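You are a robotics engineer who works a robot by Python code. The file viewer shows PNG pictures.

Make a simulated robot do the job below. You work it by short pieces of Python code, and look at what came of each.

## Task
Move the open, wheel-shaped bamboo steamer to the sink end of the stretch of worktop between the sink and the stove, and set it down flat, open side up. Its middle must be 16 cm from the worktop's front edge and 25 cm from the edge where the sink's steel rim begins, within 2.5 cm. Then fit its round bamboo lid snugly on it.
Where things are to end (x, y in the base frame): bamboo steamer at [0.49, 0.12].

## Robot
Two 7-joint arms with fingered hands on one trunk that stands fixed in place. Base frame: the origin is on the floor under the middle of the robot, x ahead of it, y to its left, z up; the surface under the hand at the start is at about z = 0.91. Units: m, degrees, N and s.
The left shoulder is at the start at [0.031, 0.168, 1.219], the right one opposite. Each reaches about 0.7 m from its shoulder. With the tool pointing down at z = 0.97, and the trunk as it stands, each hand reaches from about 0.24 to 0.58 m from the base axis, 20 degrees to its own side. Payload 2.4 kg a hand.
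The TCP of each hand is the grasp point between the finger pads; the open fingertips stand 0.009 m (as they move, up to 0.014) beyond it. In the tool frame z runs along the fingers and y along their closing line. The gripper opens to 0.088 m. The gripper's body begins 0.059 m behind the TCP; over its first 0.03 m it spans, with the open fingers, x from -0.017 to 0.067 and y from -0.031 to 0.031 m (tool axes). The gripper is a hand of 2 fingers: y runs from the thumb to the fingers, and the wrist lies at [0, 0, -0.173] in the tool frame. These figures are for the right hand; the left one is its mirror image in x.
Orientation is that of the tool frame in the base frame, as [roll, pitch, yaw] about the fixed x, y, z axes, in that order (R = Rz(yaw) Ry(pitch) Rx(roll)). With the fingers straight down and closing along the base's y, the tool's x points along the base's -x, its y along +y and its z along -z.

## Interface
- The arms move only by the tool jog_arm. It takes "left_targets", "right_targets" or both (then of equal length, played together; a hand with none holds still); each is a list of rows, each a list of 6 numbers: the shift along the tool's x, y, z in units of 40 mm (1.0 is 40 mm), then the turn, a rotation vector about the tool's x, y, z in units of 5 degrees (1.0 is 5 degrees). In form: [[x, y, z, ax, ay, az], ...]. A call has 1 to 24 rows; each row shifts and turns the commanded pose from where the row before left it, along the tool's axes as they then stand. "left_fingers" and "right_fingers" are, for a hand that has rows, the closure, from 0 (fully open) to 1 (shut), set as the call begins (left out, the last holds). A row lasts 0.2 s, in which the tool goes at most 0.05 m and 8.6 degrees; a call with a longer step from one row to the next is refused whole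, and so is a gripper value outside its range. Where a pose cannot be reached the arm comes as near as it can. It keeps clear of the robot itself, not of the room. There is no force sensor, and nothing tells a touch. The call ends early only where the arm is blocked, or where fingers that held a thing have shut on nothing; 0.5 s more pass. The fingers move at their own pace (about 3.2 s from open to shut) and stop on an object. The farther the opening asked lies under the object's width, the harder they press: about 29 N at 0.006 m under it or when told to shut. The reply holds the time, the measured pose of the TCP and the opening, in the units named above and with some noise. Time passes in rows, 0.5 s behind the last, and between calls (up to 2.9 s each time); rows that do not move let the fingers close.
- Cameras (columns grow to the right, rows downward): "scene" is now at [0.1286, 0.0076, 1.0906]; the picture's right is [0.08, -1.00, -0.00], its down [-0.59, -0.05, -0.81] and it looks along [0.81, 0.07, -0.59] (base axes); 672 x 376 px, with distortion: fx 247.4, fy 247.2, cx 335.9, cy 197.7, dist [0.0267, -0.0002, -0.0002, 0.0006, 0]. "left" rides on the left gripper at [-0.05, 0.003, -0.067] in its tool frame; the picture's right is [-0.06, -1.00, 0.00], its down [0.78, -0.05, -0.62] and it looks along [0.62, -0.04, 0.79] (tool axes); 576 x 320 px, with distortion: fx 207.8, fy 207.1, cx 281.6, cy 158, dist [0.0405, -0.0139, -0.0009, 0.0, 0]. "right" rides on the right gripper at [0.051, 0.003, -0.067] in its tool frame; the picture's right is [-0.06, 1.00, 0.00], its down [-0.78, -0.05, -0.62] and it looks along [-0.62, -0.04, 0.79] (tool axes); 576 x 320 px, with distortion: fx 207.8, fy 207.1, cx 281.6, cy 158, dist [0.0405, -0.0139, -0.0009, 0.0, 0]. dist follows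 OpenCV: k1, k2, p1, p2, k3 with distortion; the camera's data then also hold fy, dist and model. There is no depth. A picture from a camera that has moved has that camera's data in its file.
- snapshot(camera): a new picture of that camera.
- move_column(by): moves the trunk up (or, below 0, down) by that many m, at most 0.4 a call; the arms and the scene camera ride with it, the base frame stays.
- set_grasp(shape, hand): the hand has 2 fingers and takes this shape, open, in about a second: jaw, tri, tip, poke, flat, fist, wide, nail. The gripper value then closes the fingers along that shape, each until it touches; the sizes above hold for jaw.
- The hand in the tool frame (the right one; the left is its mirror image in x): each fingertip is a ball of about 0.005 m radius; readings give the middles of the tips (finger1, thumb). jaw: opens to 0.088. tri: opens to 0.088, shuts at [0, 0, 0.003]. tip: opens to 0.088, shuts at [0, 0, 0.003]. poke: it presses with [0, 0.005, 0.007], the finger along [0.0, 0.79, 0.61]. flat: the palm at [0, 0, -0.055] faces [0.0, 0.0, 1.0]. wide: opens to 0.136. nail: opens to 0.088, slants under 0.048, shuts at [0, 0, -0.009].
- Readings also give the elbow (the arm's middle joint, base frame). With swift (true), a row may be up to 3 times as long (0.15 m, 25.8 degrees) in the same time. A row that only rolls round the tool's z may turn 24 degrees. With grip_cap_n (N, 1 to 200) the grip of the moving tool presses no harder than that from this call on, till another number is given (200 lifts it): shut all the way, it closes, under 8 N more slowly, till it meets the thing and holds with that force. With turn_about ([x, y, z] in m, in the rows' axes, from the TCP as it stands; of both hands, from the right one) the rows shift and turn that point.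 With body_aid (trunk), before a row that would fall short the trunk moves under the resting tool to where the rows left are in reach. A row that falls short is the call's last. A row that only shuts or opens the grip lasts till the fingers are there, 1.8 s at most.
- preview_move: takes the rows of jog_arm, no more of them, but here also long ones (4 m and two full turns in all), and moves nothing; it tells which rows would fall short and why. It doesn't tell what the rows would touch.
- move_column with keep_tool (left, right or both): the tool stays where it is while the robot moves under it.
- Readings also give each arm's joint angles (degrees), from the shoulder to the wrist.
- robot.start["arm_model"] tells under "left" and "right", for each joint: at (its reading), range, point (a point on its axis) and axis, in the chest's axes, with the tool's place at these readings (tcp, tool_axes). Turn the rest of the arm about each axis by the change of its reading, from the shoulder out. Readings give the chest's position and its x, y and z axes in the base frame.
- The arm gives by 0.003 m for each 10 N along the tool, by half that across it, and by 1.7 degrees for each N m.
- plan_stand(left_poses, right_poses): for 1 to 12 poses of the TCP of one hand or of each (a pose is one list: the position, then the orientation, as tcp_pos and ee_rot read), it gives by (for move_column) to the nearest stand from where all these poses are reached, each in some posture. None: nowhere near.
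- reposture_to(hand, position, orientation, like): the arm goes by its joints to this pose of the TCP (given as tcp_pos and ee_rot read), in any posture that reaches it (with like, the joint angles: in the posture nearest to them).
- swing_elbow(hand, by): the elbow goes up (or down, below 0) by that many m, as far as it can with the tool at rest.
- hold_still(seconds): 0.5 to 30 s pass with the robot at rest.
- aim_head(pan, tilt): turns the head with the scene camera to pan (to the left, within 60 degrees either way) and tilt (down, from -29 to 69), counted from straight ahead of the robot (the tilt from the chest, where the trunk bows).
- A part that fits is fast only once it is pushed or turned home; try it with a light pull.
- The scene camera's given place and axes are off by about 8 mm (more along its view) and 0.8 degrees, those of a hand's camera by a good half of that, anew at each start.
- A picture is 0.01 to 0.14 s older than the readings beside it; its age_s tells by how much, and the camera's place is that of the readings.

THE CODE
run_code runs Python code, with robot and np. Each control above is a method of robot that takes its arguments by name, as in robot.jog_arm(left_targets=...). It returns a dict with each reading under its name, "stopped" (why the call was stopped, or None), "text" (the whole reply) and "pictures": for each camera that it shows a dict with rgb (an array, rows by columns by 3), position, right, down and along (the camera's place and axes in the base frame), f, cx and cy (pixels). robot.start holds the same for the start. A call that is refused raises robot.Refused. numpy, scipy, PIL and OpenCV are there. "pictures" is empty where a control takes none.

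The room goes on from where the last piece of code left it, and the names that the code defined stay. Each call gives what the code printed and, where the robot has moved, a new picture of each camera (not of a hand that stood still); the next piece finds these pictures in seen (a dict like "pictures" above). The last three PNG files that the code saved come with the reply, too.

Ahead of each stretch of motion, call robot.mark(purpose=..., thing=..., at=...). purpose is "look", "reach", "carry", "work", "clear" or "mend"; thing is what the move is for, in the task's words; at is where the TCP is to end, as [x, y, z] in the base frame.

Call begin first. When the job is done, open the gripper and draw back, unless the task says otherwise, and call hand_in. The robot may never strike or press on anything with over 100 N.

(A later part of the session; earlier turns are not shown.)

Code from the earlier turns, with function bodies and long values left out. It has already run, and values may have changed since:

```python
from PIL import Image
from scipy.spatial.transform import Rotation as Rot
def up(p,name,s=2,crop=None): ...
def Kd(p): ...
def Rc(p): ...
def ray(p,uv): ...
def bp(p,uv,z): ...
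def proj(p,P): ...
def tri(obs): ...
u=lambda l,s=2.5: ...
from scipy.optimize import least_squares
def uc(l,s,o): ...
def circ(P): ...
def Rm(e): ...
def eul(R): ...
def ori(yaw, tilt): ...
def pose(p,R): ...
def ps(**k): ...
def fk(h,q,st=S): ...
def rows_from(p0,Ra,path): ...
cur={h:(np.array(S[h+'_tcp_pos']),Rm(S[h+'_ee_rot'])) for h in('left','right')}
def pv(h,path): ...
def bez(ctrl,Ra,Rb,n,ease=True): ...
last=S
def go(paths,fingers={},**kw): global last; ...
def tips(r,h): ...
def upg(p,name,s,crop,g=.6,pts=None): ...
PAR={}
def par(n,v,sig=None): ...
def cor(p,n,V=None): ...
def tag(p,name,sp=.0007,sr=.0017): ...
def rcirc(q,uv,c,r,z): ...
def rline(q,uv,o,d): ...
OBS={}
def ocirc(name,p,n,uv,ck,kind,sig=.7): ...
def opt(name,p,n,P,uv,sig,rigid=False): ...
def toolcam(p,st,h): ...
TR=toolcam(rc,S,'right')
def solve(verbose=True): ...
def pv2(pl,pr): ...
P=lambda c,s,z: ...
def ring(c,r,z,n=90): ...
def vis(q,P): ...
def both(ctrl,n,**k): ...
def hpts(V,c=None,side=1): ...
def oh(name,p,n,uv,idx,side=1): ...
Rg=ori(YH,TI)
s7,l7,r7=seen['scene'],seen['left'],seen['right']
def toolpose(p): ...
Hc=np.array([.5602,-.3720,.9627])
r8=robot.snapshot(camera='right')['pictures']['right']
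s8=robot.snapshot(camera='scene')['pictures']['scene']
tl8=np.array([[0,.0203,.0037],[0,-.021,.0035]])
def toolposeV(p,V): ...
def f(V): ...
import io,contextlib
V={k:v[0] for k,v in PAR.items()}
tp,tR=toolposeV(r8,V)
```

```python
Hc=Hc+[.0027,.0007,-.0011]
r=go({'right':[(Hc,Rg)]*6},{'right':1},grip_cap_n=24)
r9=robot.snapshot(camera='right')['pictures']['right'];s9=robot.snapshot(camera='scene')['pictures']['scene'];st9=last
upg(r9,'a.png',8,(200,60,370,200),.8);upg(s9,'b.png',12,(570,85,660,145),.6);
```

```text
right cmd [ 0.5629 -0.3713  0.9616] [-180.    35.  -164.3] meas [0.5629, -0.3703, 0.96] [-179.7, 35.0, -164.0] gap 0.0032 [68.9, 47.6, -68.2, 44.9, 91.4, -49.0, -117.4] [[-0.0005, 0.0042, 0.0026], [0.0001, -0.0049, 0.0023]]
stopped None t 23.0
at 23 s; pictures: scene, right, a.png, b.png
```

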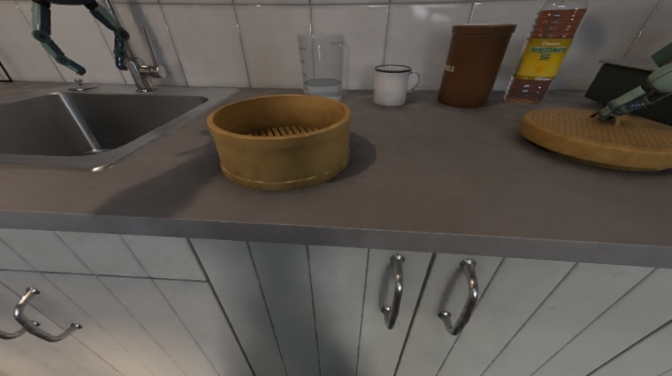

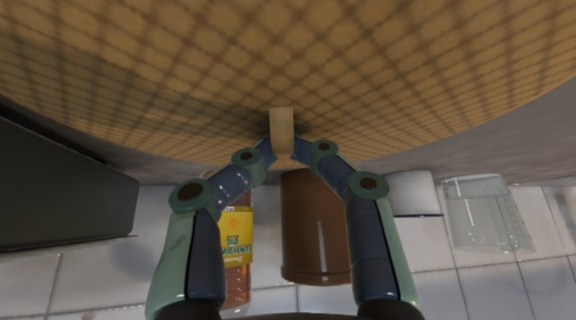

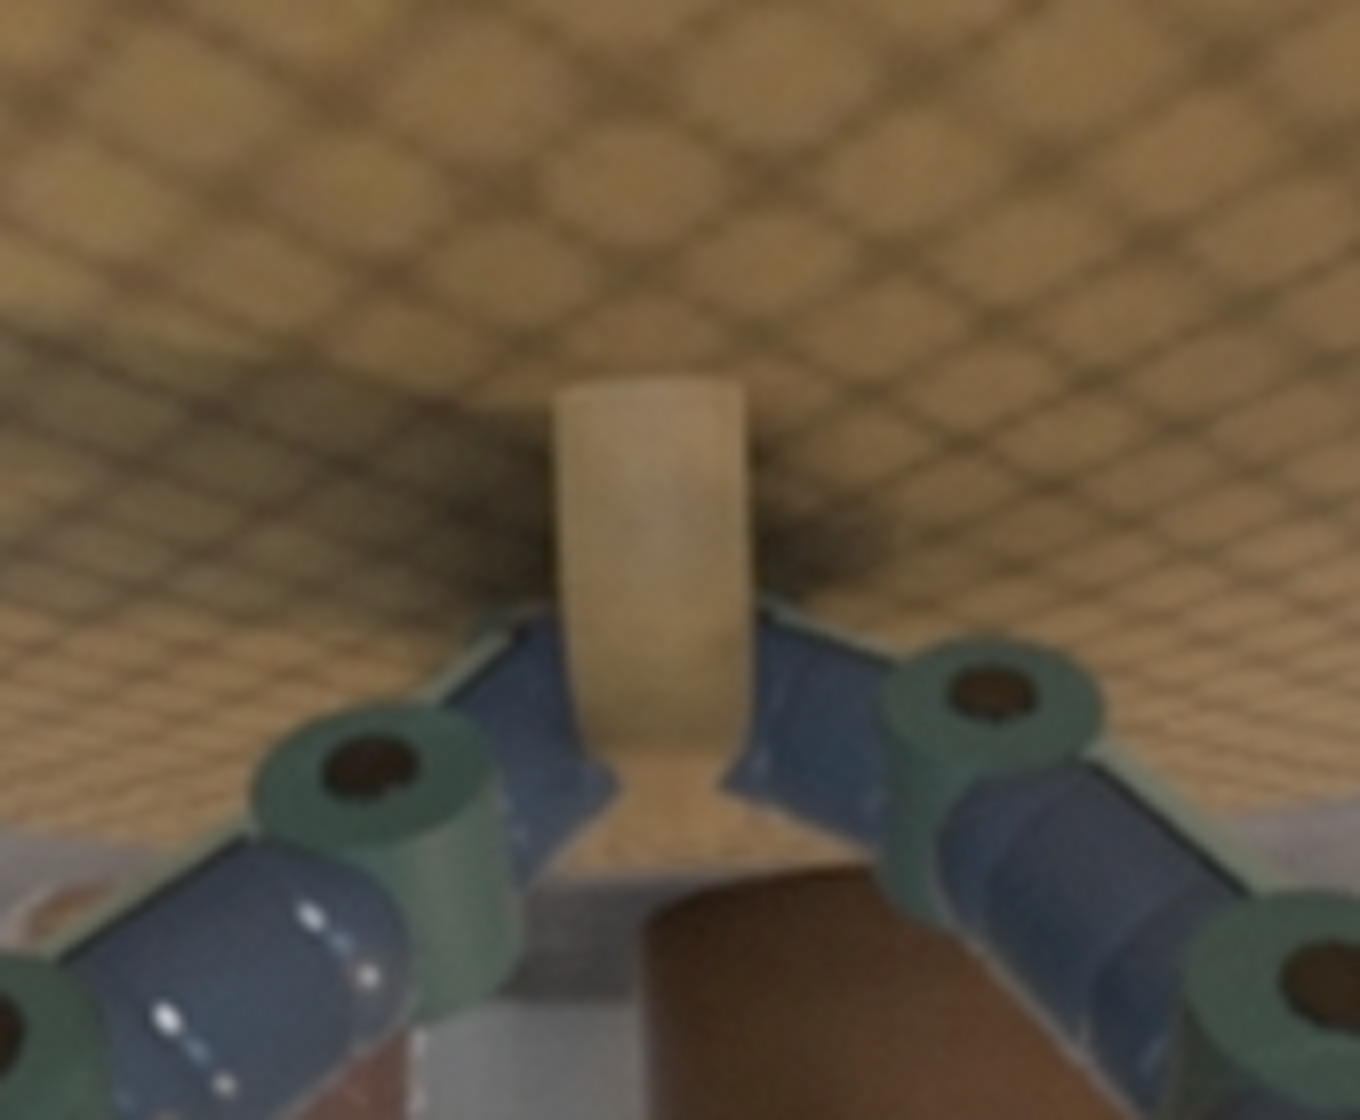

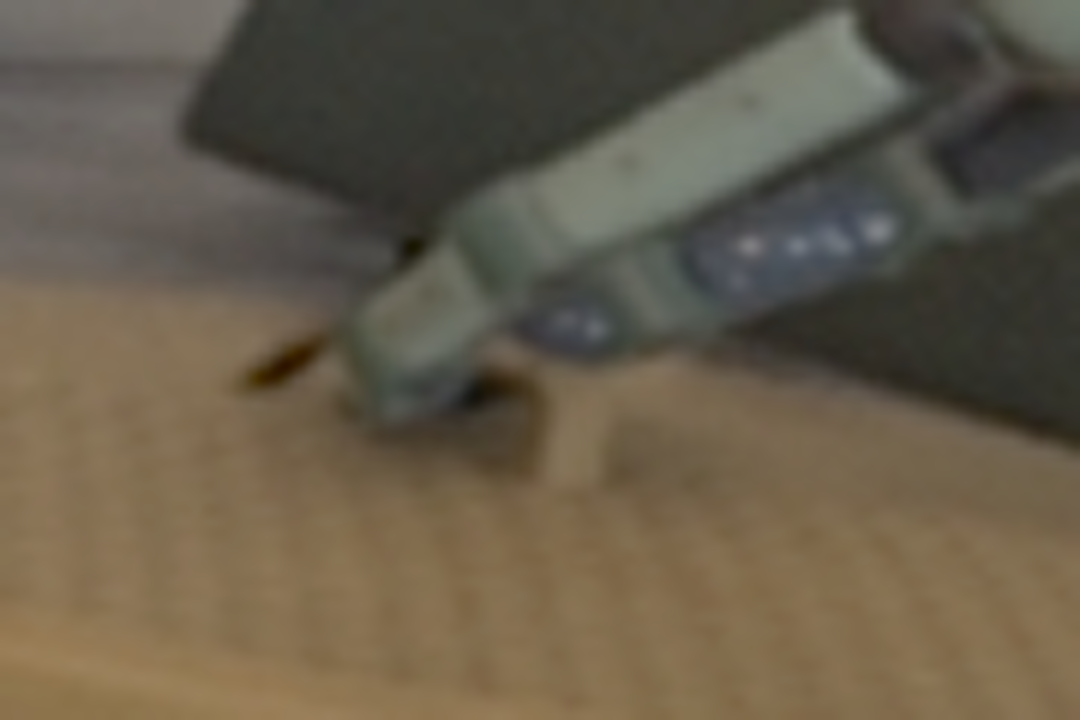

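```python
c2=PAR['c2'][0].copy()
robot.mark(purpose='carry',thing='round bamboo lid',at=[float(c2[0]-.002),float(c2[1]),1.023])
r=go({'right':bez([Hc,Hc+[0,0,.02],Hc+[-.004,.006,.04]],Rg,Rg,6)})
```

```text
right cmd [ 0.5589 -0.3653  1.0016] [-180.    35.  -164.3] meas [0.5561, -0.3653, 1.0025] [-179.7, 35.0, -164.0] gap 0.0015 [74.1, 53.1, -72.3, 55.4, 90.0, -52.1, -109.0] [[0.0002, 0.0018, 0.0024], [0.0002, -0.0059, 0.0025]]
stopped None t 24.7
at 25 s; pictures: scene, right
```

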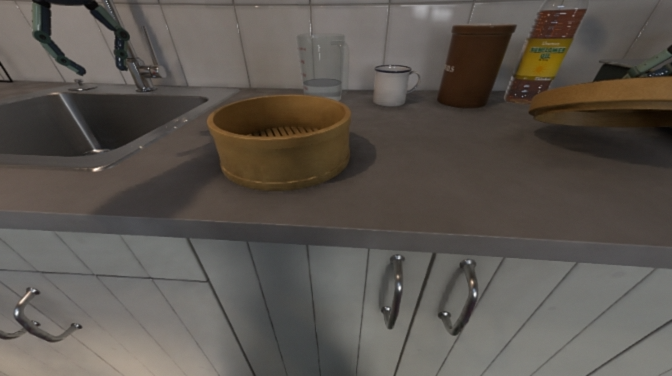

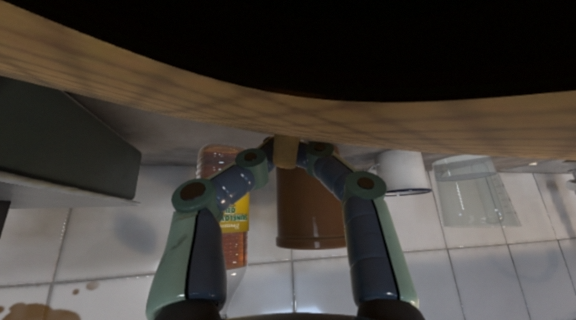

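```python
s10,r10=seen['scene'],seen['right'];st10=last
l10=robot.snapshot(camera='left')['pictures']['left']
upg(s10,'a.png',9,(512,50,672,160),.6);upg(r10,'b.png',8,(200,70,370,210),.6);A=upg(l10,'c.png',9,(400,260,550,320),.6);B=upg(l7,'c.png',9,(400,260,550,320),.6);Image.fromarray(np.vstack([A,B])).save('c.png')
```

```text
at 25 s; pictures: a.png, b.png, c.png
```

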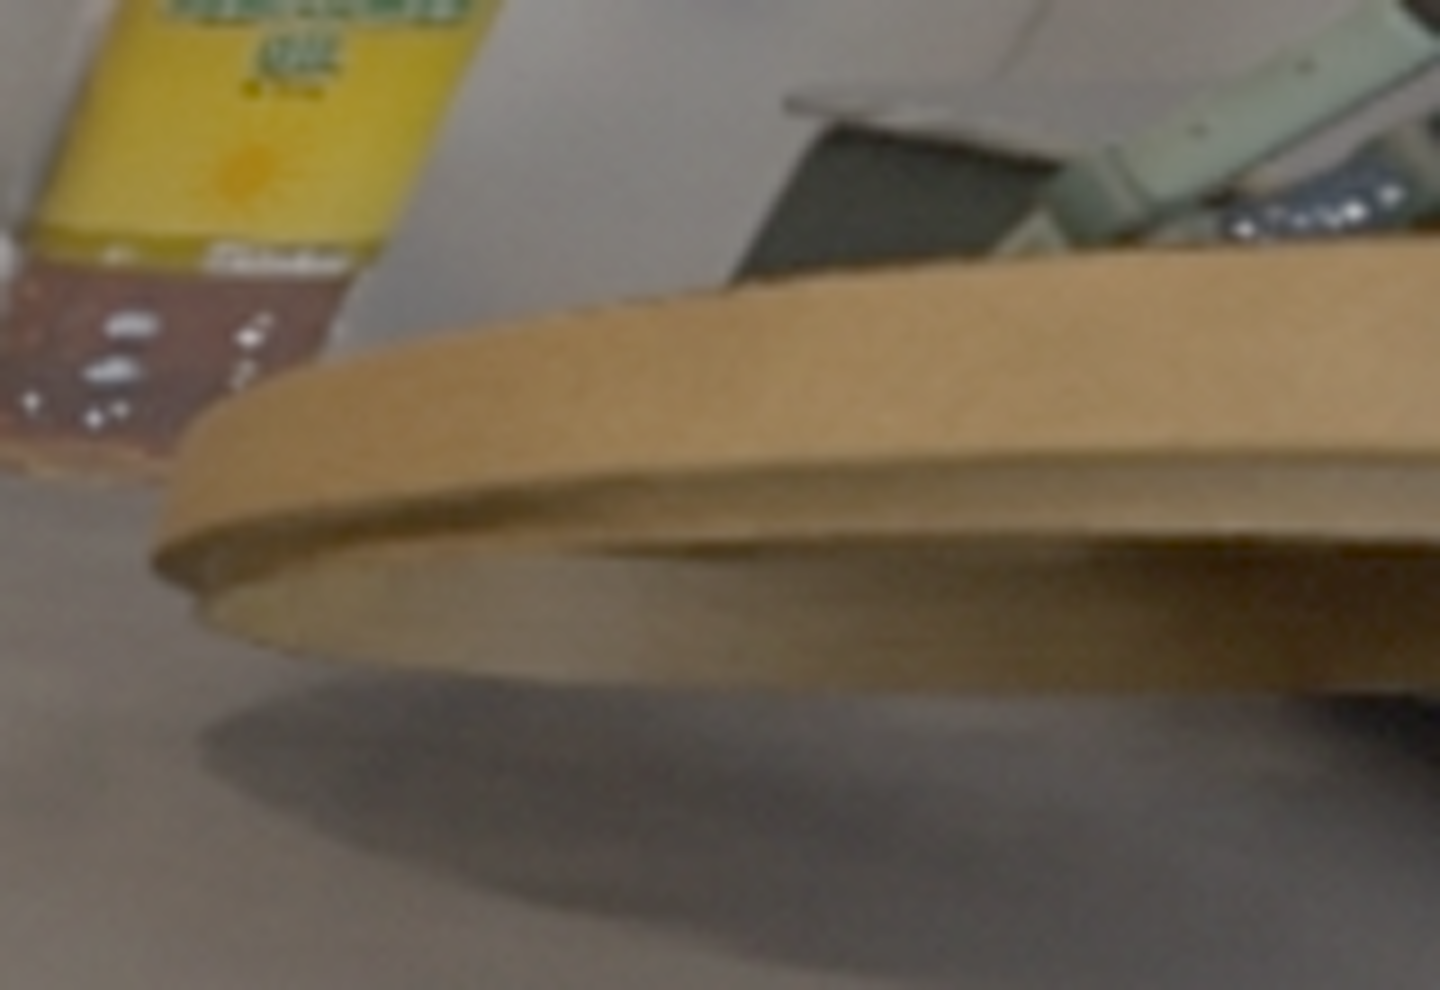

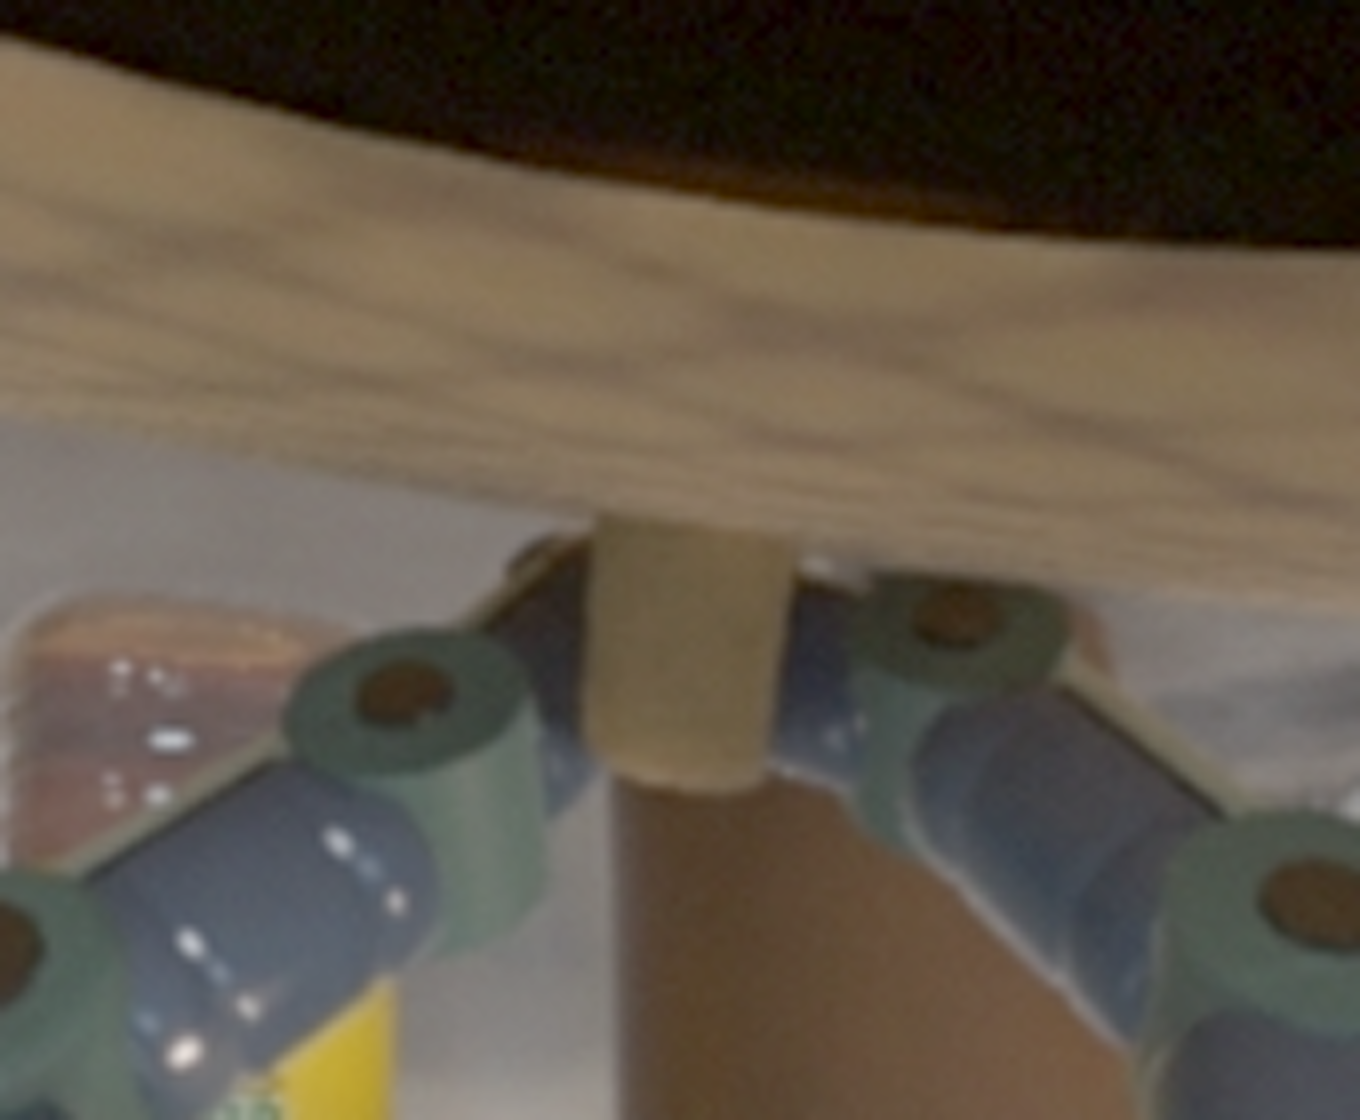

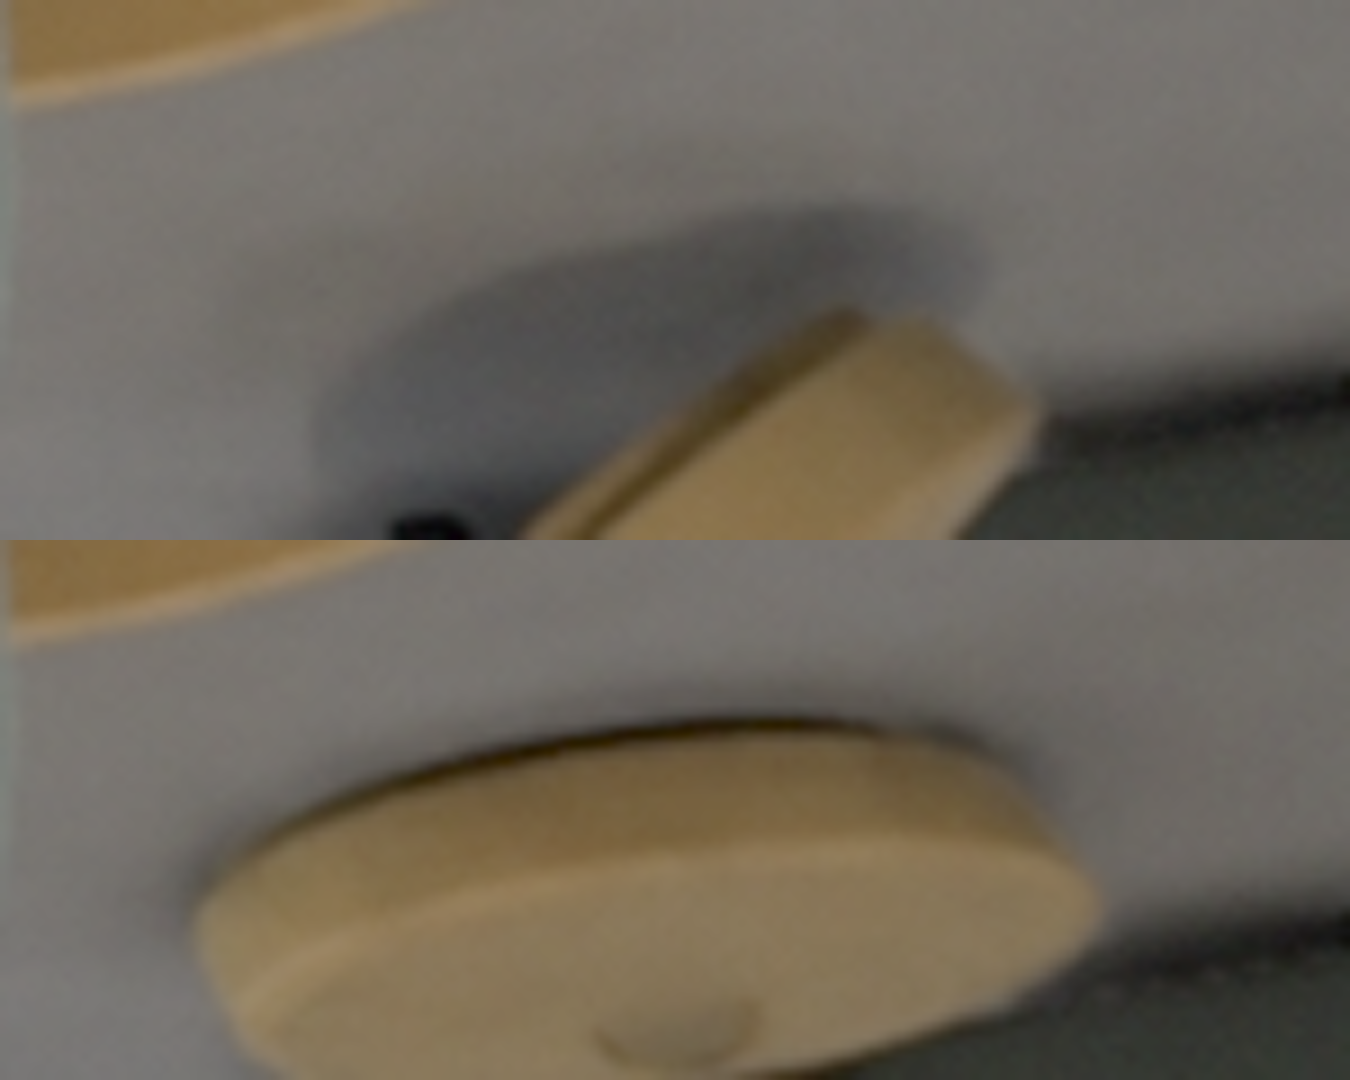

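```python
V={k:v[0] for k,v in PAR.items()};zt=V['zt'][0]
LM={'top':(V['lid'][0],V['lid'][1]-zt),'sk':(V['skirt'][0],V['skirt'][1]-zt),'lip':(.0895,0.)};HB=V['h'][5]-zt
print(LM,HB)
def lidR(x): return Rot.from_rotvec([x[3],x[4],0]).as_matrix()
def dcurve(q,Pw,uv):
    C=proj(q,Pw);D=np.roll(C,-1,0)-C;out=[]
    for p in uv:
        t=np.clip(((p-C)*D).sum(1)/(D*D).sum(1),0,1);E=p-C-t[:,None]*D;i=np.argmin((E*E).sum(1))
        out.append(np.sign(E[i,0]*D[i,1]-E[i,1]*D[i,0])*np.linalg.norm(E[i]))
    return np.array(out)
def lidring(x,k,n=180): return (ring([0,0],LM[k][0],LM[k][1]-HB,n))@lidR(x).T+x[:3]
def fitlid(obs,x0,sp=.003):
    x0=np.array(x0,float)
    F=lambda x:np.concatenate([dcurve(q,lidring(x,k),uv)/.7 for q,k,uv in obs]+[(x[:3]-x0[:3])/sp])
    r=least_squares(F,x0,x_scale=[.01]*3+[.1]*2,loss='soft_l1',f_scale=2,diff_step=1e-5)
    print('bar',r.x[:3],'rot x,y',np.degrees(r.x[3:]),'sd',np.sqrt(np.diag(np.linalg.inv(r.jac.T@r.jac))),'rms',[round(float(np.sqrt(np.mean(dcurve(q,lidring(r.x,k),uv)**2))),2) for q,k,uv in obs]);return r.x
qs,ql=cor(s10,'scene'),cor(l7,'left')
a=lambda l:uc(l,9,(512,50));b=lambda l:uc(l,9,(400,260))
ob=[(qs,'top',a([(180,450),(230,398),(330,360),(550,315),(730,290),(1000,260),(1220,242),(1430,235)])),
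(qs,'sk',a([(152,565),(190,535),(300,510),(500,482),(700,467),(1000,455),(1300,452),(185,592)])),
(qs,'lip',a([(200,612),(260,648),(400,673),(600,688),(900,695),(1200,697),(1430,696),(260,580),(400,560),(600,543),(900,535),(1200,535),(1430,540)])),
(ql,'lip',b([(530,525),(650,437),(760,358),(840,307)])),(ql,'sk',b([(600,530),(700,450),(800,370),(880,320),(920,315)])),(ql,'top',b([(880,535),(960,465),(1030,405)]))]
tipc=cur['right'][0]+Rg@[0,-.001,.003]
x10=fitlid(ob,[*tipc,.05,.4]);print(tipc,'lowest',min(lidring(x10,k)[:,2].min() for k in LM))
n=lidR(x10)[:,2];nt=Rg.T@n;print('normal',n,'in tool',nt,'bar in tool',Rg.T@(x10[:3]-cur['right'][0]))
print('camera in lid frame',lidR(x10).T@(cor(r10,'right')['position']-x10[:3]))
Rl=lidR(x10).T@Rg;print('levelled tool',eul(Rl),Rl)
```

```text
{'top': (np.float64(0.09918076923969367), np.float64(0.030938230303449665)), 'sk': (np.float64(0.09919319695762273), np.float64(0.008484613271954156)), 'lip': (0.0895, 0.0)} 0.04866542770617699
bar [ 0.5618 -0.3666  1.0053] rot x,y [ 5.5851 23.9947] sd [0.0014 0.001  0.0006 0.0036 0.0036] rms [1.05, 0.5, 0.37, 0.85, 0.49, 0.63]
[ 0.5608 -0.3658  0.9991] lowest 0.9237565780464569
normal [ 0.406  -0.0945  0.909 ] in tool [-0.8206 -0.2008 -0.5351] bar in tool [-0.0041 -0.002  -0.0016]
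camera in lid frame [-0.0875 -0.0188 -0.0093]
levelled tool [-159.4262   55.1436 -149.429 ] [[-0.4921 -0.2279  0.8402]
 [-0.2907  0.9527  0.0882]
 [-0.8206 -0.2008 -0.5351]]
at 25 s; pictures: none, as the robot has not moved
```

```python
barT=Rg.T@(x10[:3]-cur['right'][0])
Rp=Rot.from_euler('z',12,degrees=True).as_matrix()@Rl
zr=V['st'][2];zseat=zr-LM['sk'][1]+HB;print('bar when seated',zseat)
hov=np.array([c2[0],c2[1],1.072])-Rp@barT
p0=cur['right'][0]
pa=bez([p0,p0+[-.02,.07,.07],hov+[0,-.2,.01],hov],Rg,Rp,18)
t=pv('right',pa+[(hov-[0,0,1.072-zseat+.005],Rp)]);print(t)
if 'every row is in reach' in t: r=go({'right':pa})
l11=robot.snapshot(camera='left')['pictures']['left'];upg(l11,'c.png',2.5,(0,0,576,320),.7);
```

```text
bar when seated 1.02135759500361
every row is in reach
right fingertips at the last pose, as now bent (base frame): [[0.489, 0.126, 1.01], [0.492, 0.119, 1.012]]
right cmd [0.489  0.1238 1.0673] [-159.4   55.1 -137.4] meas [0.4861, 0.1258, 1.0698] [-159.9, 55.3, -137.9] gap 0.0021 [77.3, 5.6, -84.0, 92.1, 20.4, -73.6, -30.3] [[0.0008, 0.0006, 0.0002], [0.0006, -0.0041, 0.0015]]
stopped None t 28.9
at 29 s; pictures: scene, right, c.png
```

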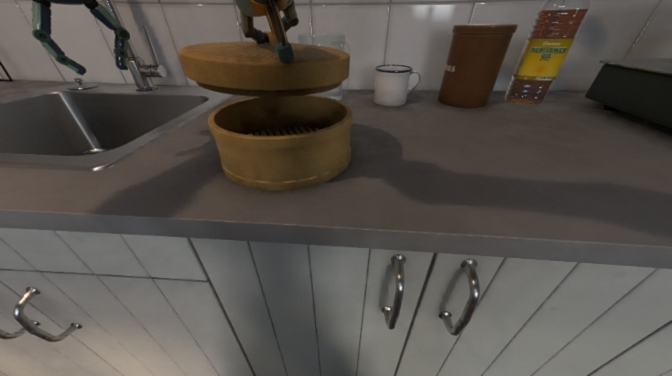

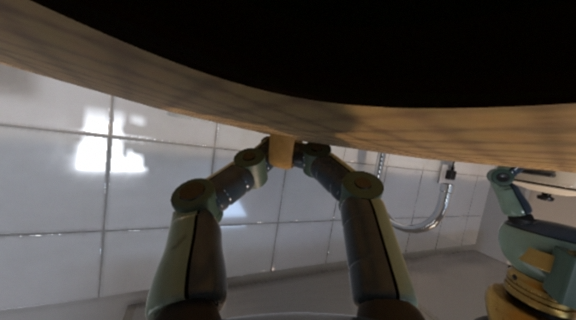

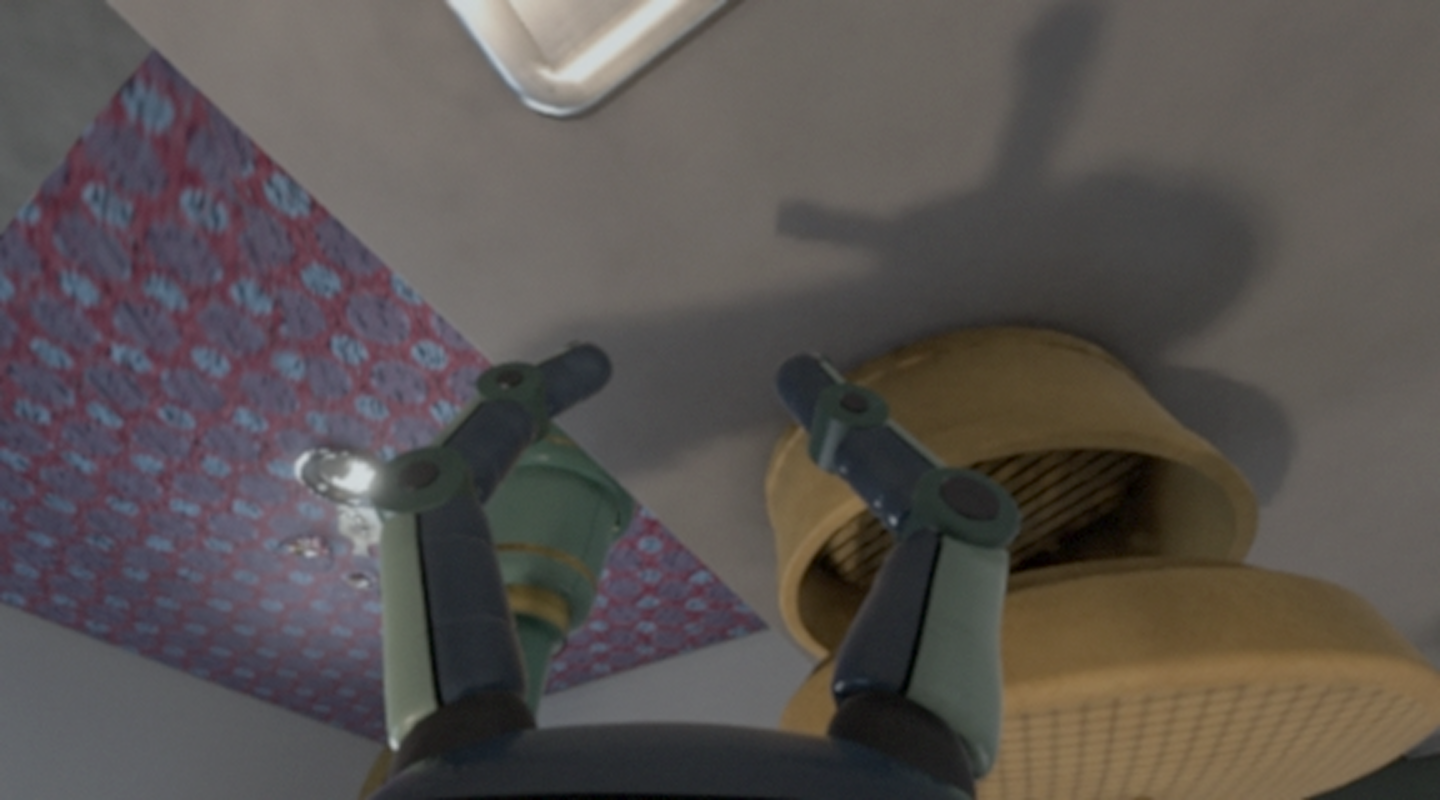

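```python
def avgsnap(c,n=6):
    ps=[robot.snapshot(camera=c)['pictures'][c] for i in range(n)];q=dict(ps[0])
    q['rgb']=np.mean([p['rgb'] for p in ps],0)
    for k in('position','right','down','along'): q[k]=np.mean([p[k] for p in ps],0)
    print(c,q['position'],np.std([p['position'] for p in ps],0));return q
s11=avgsnap('scene',4);l11=avgsnap('left',4)
upg(s11,'a.png',7,(170,25,365,200),.7);upg(l11,'b.png',5,(296,115,576,320),.7);
```

```text
scene [0.1288 0.0097 1.0904] [0. 0. 0.]
left [0.4838 0.3772 1.1057] [0. 0. 0.]
at 29 s; pictures: a.png, b.png
```

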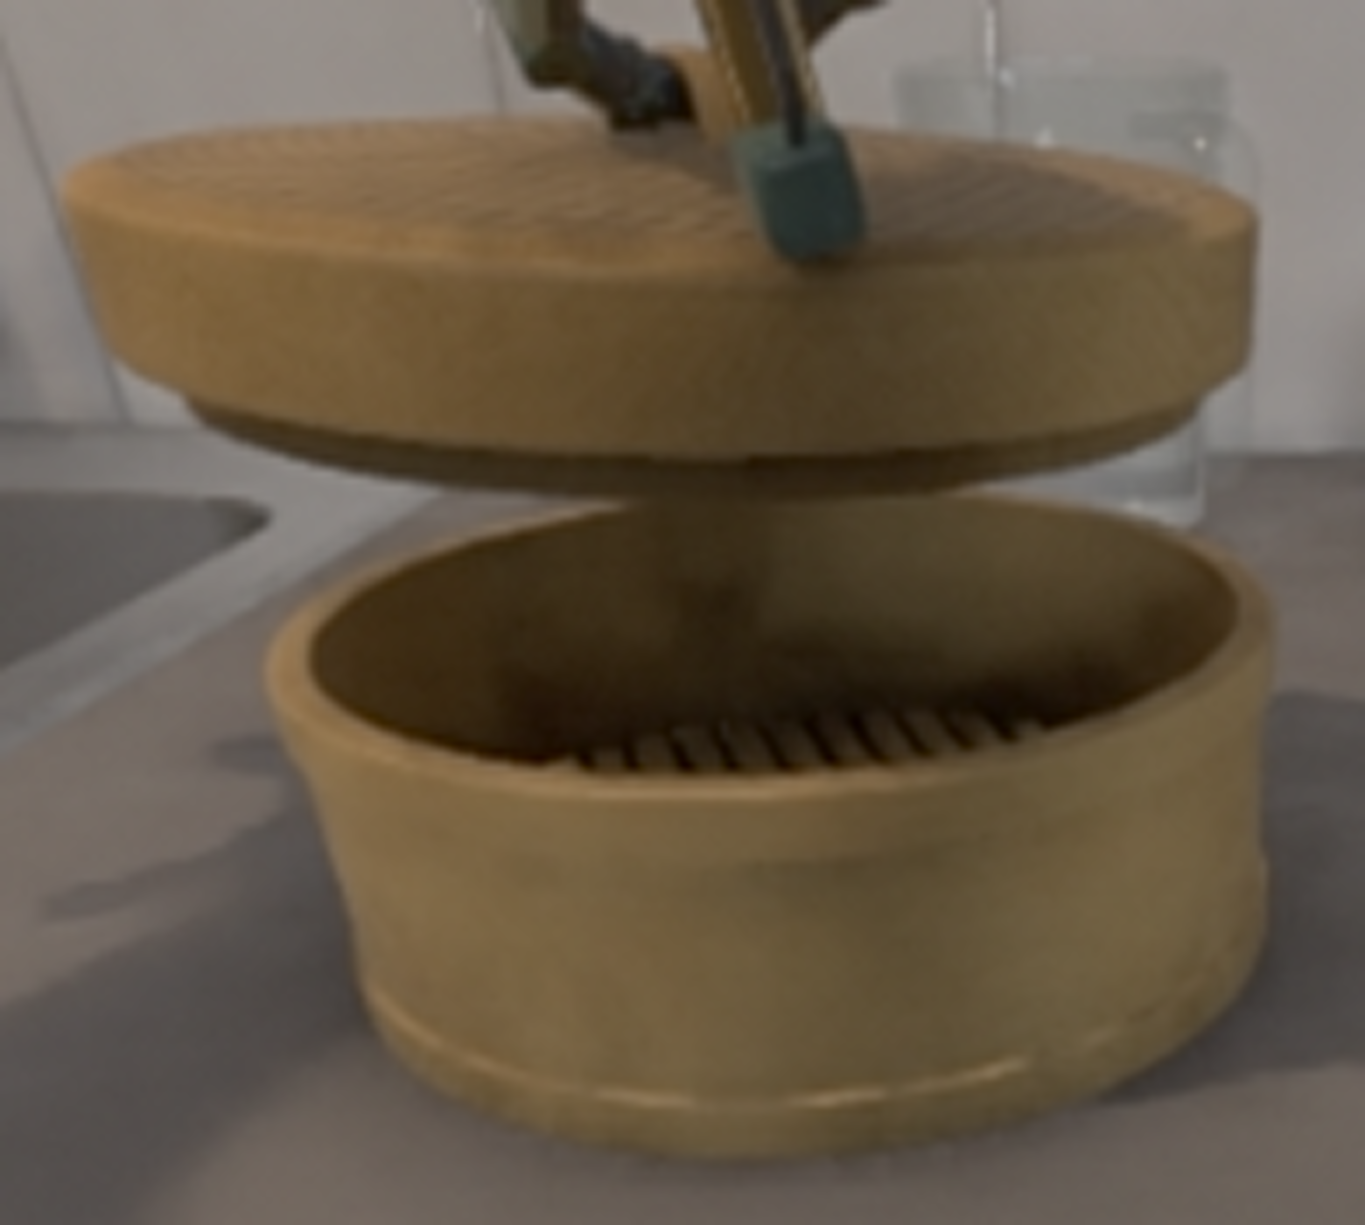

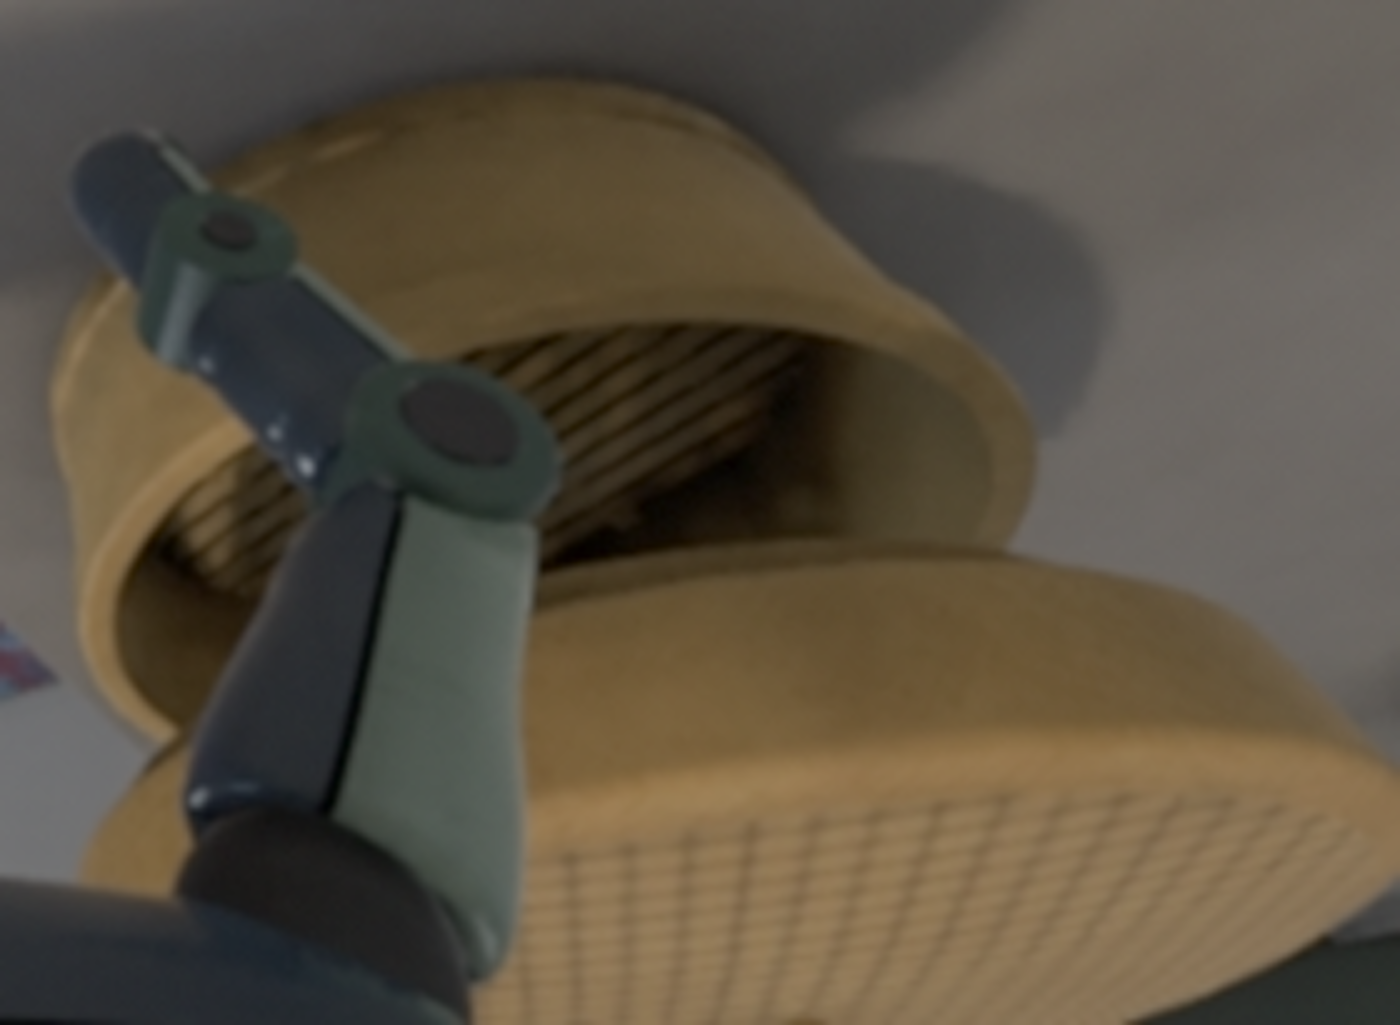

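```python
Ro,Ri,zr=V['st']
SM={'out':ring(c2,Ro,zr,180),'in':ring(c2,Ri,zr,180),'bot':ring(c2,Ro,zt,180)}
def adj(q,e):
    q=dict(q);q['position']=q['position']+e[:3];q['right'],q['down'],q['along']=(Rot.from_rotvec(e[3:]).as_matrix()@Rc(q)).T;return q
def joint(qs,obs,x0,freelip=True):
    def F(y,det=False):
        Q=[adj(qs[0],y[6:12]),adj(qs[1],y[12:18])];LM['lip']=(y[5],0.)
        rs=[dcurve(Q[i],SM[k] if k in SM else lidring(y[:5],k),uv)/(1. if k=='top' else .6) for i,k,uv in obs]
        if det: return [(o[0],o[1],round(float(np.sqrt(np.mean(r**2))),2)) for o,r in zip(obs,rs)]
        return np.concatenate(rs+[y[6:]/np.array(([.001]*3+[.002]*3)*2),[(y[5]-lip0)/(.003 if freelip else .0003)]])
    lip0=LM['lip'][0];y0=np.r_[x0,lip0,np.zeros(12)]
    r=least_squares(lambda d:F(y0+d),np.zeros(18),x_scale=.01,loss='soft_l1',f_scale=2,max_nfev=25);y=y0+r.x
    print(F(y,True));lc_=y[:3]-lidR(y)[:,2]*HB
    print('bar',y[:3],'rot',np.degrees(y[3:5]),'lipR',y[5],'lip centre - rim centre',lc_-np.r_[c2,zr],'sd',np.sqrt(np.diag(np.linalg.inv(r.jac.T@r.jac)))[:6],'cams',y[6:])
    return y[:5],[adj(qs[0],y[6:12]),adj(qs[1],y[12:18])]
a=lambda l:uc(l,7,(170,25));b=lambda l:uc(l,5,(296,115))
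ob=[(0,'out',a([(265,672),(290,620),(360,573),(470,531),(580,505),(1130,510),(1225,555),(1276,615),(1240,672),(1150,725),(1000,772),(850,795),(700,803),(550,794),(420,770),(320,728)])),
(0,'in',a([(308,660),(335,615),(410,565),(520,526),(1200,568),(1237,612),(1205,662),(1110,715),(980,753),(840,772),(700,778),(560,768),(430,742),(345,705)])),
(0,'bot',a([(385,1035),(450,1090),(570,1138),(710,1158),(860,1152),(1000,1125),(1130,1078),(1220,1015),(1262,950)])),
(0,'top',a([(62,185),(90,160),(110,218),(250,248),(450,272),(650,282),(950,275),(1120,258),(1230,235),(1255,215),(1220,188)])),
(0,'sk',a([(110,350),(160,382),(280,417),(450,442),(650,457),(850,454),(1030,438),(1160,411),(1235,378)])),
(0,'lip',a([(195,418),(260,450),(400,480),(560,495),(900,492),(1030,476),(1140,445),(1190,418)])),
(1,'out',b([(78,620),(90,680),(125,722),(160,745),(105,535),(165,465),(220,425),(1012,540),(1035,480),(1028,410),(985,355)])),
(1,'in',b([(113,625),(130,685),(175,730),(135,555),(180,500),(245,448),(460,352),(560,328),(690,318),(800,328),(900,358),(965,400),(993,470),(975,535)])),
(1,'lip',b([(545,578),(650,554),(760,541),(860,538),(950,545)])),
(1,'sk',b([(540,613),(650,588),(780,568),(900,558),(1010,556),(1120,574),(1210,598),(140,780)])),
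(1,'top',b([(540,795),(700,765),(900,740),(1100,733),(1270,740),(1360,760),(1380,895),(1280,962),(1150,1015),(82,870)]))]
x11,Q=joint([cor(s11,'scene'),cor(l11,'left')],ob,[*c2,1.072,0,0])
def show(x,Q,s,l):
    pts=np.vstack([lidring(x,k,60) for k in LM]+[SM['out'][::3]])
    upg(s,'a.png',7,(170,25,365,200),.7,vis(Q[0],pts));upg(l,'b.png',5,(296,115,576,320),.7,vis(Q[1],pts))
show(x11,Q,s11,l11)
```

```text
[(0, 'out', 0.63), (0, 'in', 0.79), (0, 'bot', 0.46), (0, 'top', 0.46), (0, 'sk', 0.79), (0, 'lip', 0.58), (1, 'out', 0.56), (1, 'in', 0.64), (1, 'lip', 0.63), (1, 'sk', 1.03), (1, 'top', 6.62)]
bar [0.4859 0.1284 1.0737] rot [1.9372 0.2467] lipR 0.09037907774148451 lip centre - rim centre [-0.0046  0.0068  0.0439] sd [0.0004 0.0004 0.0002 0.0028 0.0028 0.0004] cams [-0.0001  0.0002  0.0003 -0.0021 -0.0011  0.0004  0.001   0.0008  0.0019
  0.0004 -0.0014  0.001 ]
at 29 s; pictures: a.png, b.png
```

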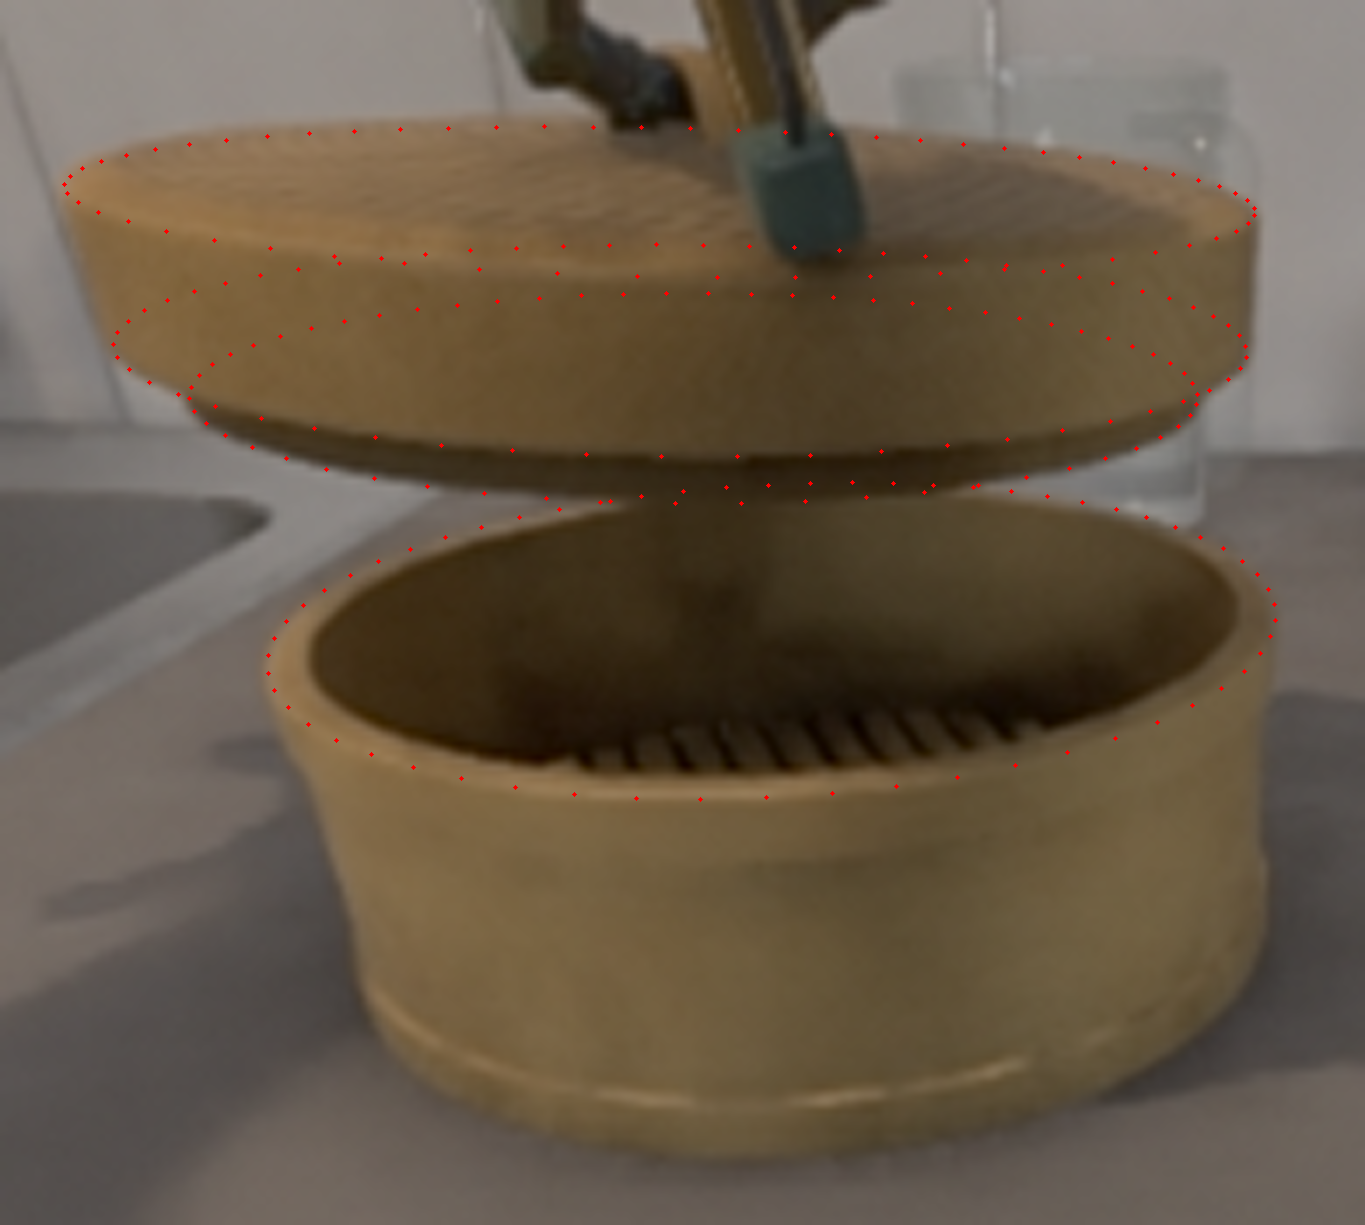

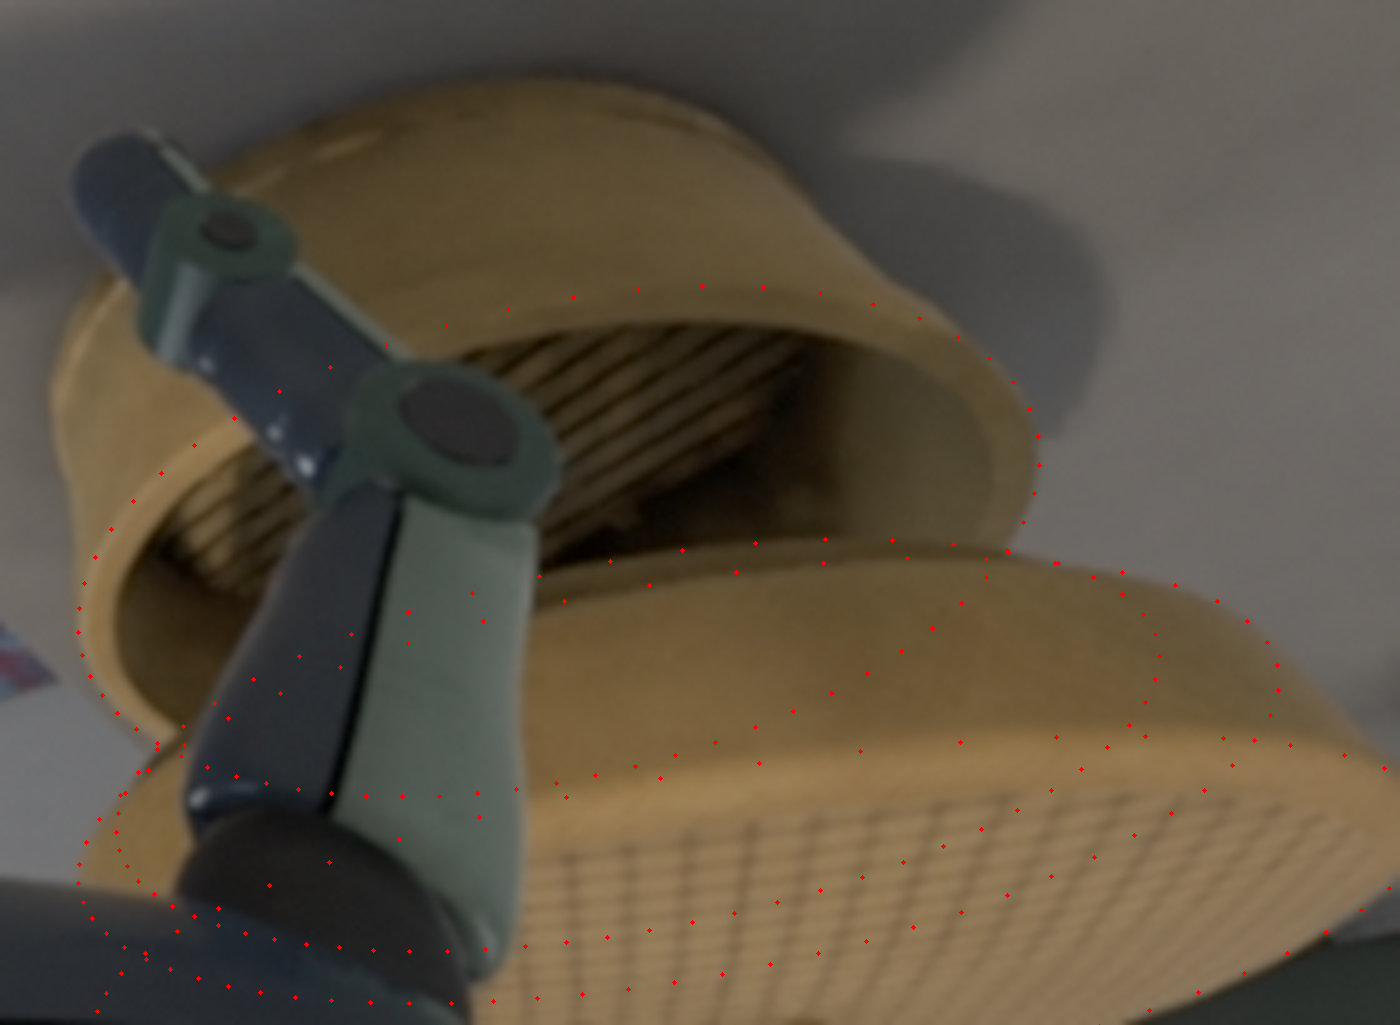

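```python
ob[-1]=(1,'top',ob[-1][2][:-1]);ob[-2]=(1,'sk',np.vstack([ob[-2][2],b([(82,870)])]))
x11,Q=joint([cor(s11,'scene'),cor(l11,'left')],ob,x11)
def target(x,clear):
    p,R=cur['right'];D=lidR(x).T;bar=np.array([c2[0],c2[1],zr+HB+clear]);return bar+D@(p-x[:3]),D@R
p1,R1=target(x11,.006);p0,Ra=cur['right']
r=go({'right':bez([p0,[p1[0],p1[1],p0[2]-.01],p1],Ra,R1,5)})
s12=robot.snapshot(camera='scene')['pictures']['scene'];l12=robot.snapshot(camera='left')['pictures']['left']
upg(s12,'a.png',7,(170,25,365,200),.7);upg(l12,'b.png',5,(296,115,576,320),.7);
```

```text
[(0, 'out', 0.61), (0, 'in', 0.8), (0, 'bot', 0.5), (0, 'top', 0.52), (0, 'sk', 0.79), (0, 'lip', 0.57), (1, 'out', 0.6), (1, 'in', 0.59), (1, 'lip', 0.61), (1, 'sk', 0.85), (1, 'top', 1.03)]
bar [0.4861 0.1282 1.0737] rot [1.9388 0.2897] lipR 0.09047092755153782 lip centre - rim centre [-0.0045  0.0067  0.0439] sd [0.0004 0.0004 0.0002 0.0028 0.0028 0.0004] cams [-0.0001  0.0002  0.0004 -0.0018 -0.0008  0.0003  0.0009  0.0009  0.0019
  0.0004 -0.0019  0.0009]
right cmd [0.4932 0.1186 1.0296] [-156.7   54.  -135.2] meas [0.4912, 0.1199, 1.0305] [-157.0, 54.3, -135.6] gap 0.0021 [73.6, 6.0, -87.1, 89.2, 16.0, -70.1, -29.7] [[0.0008, 0.0006, 0.0002], [0.0006, -0.0041, 0.0015]]
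stopped None t 31.0
at 31 s; pictures: scene, right, a.png, b.png
```

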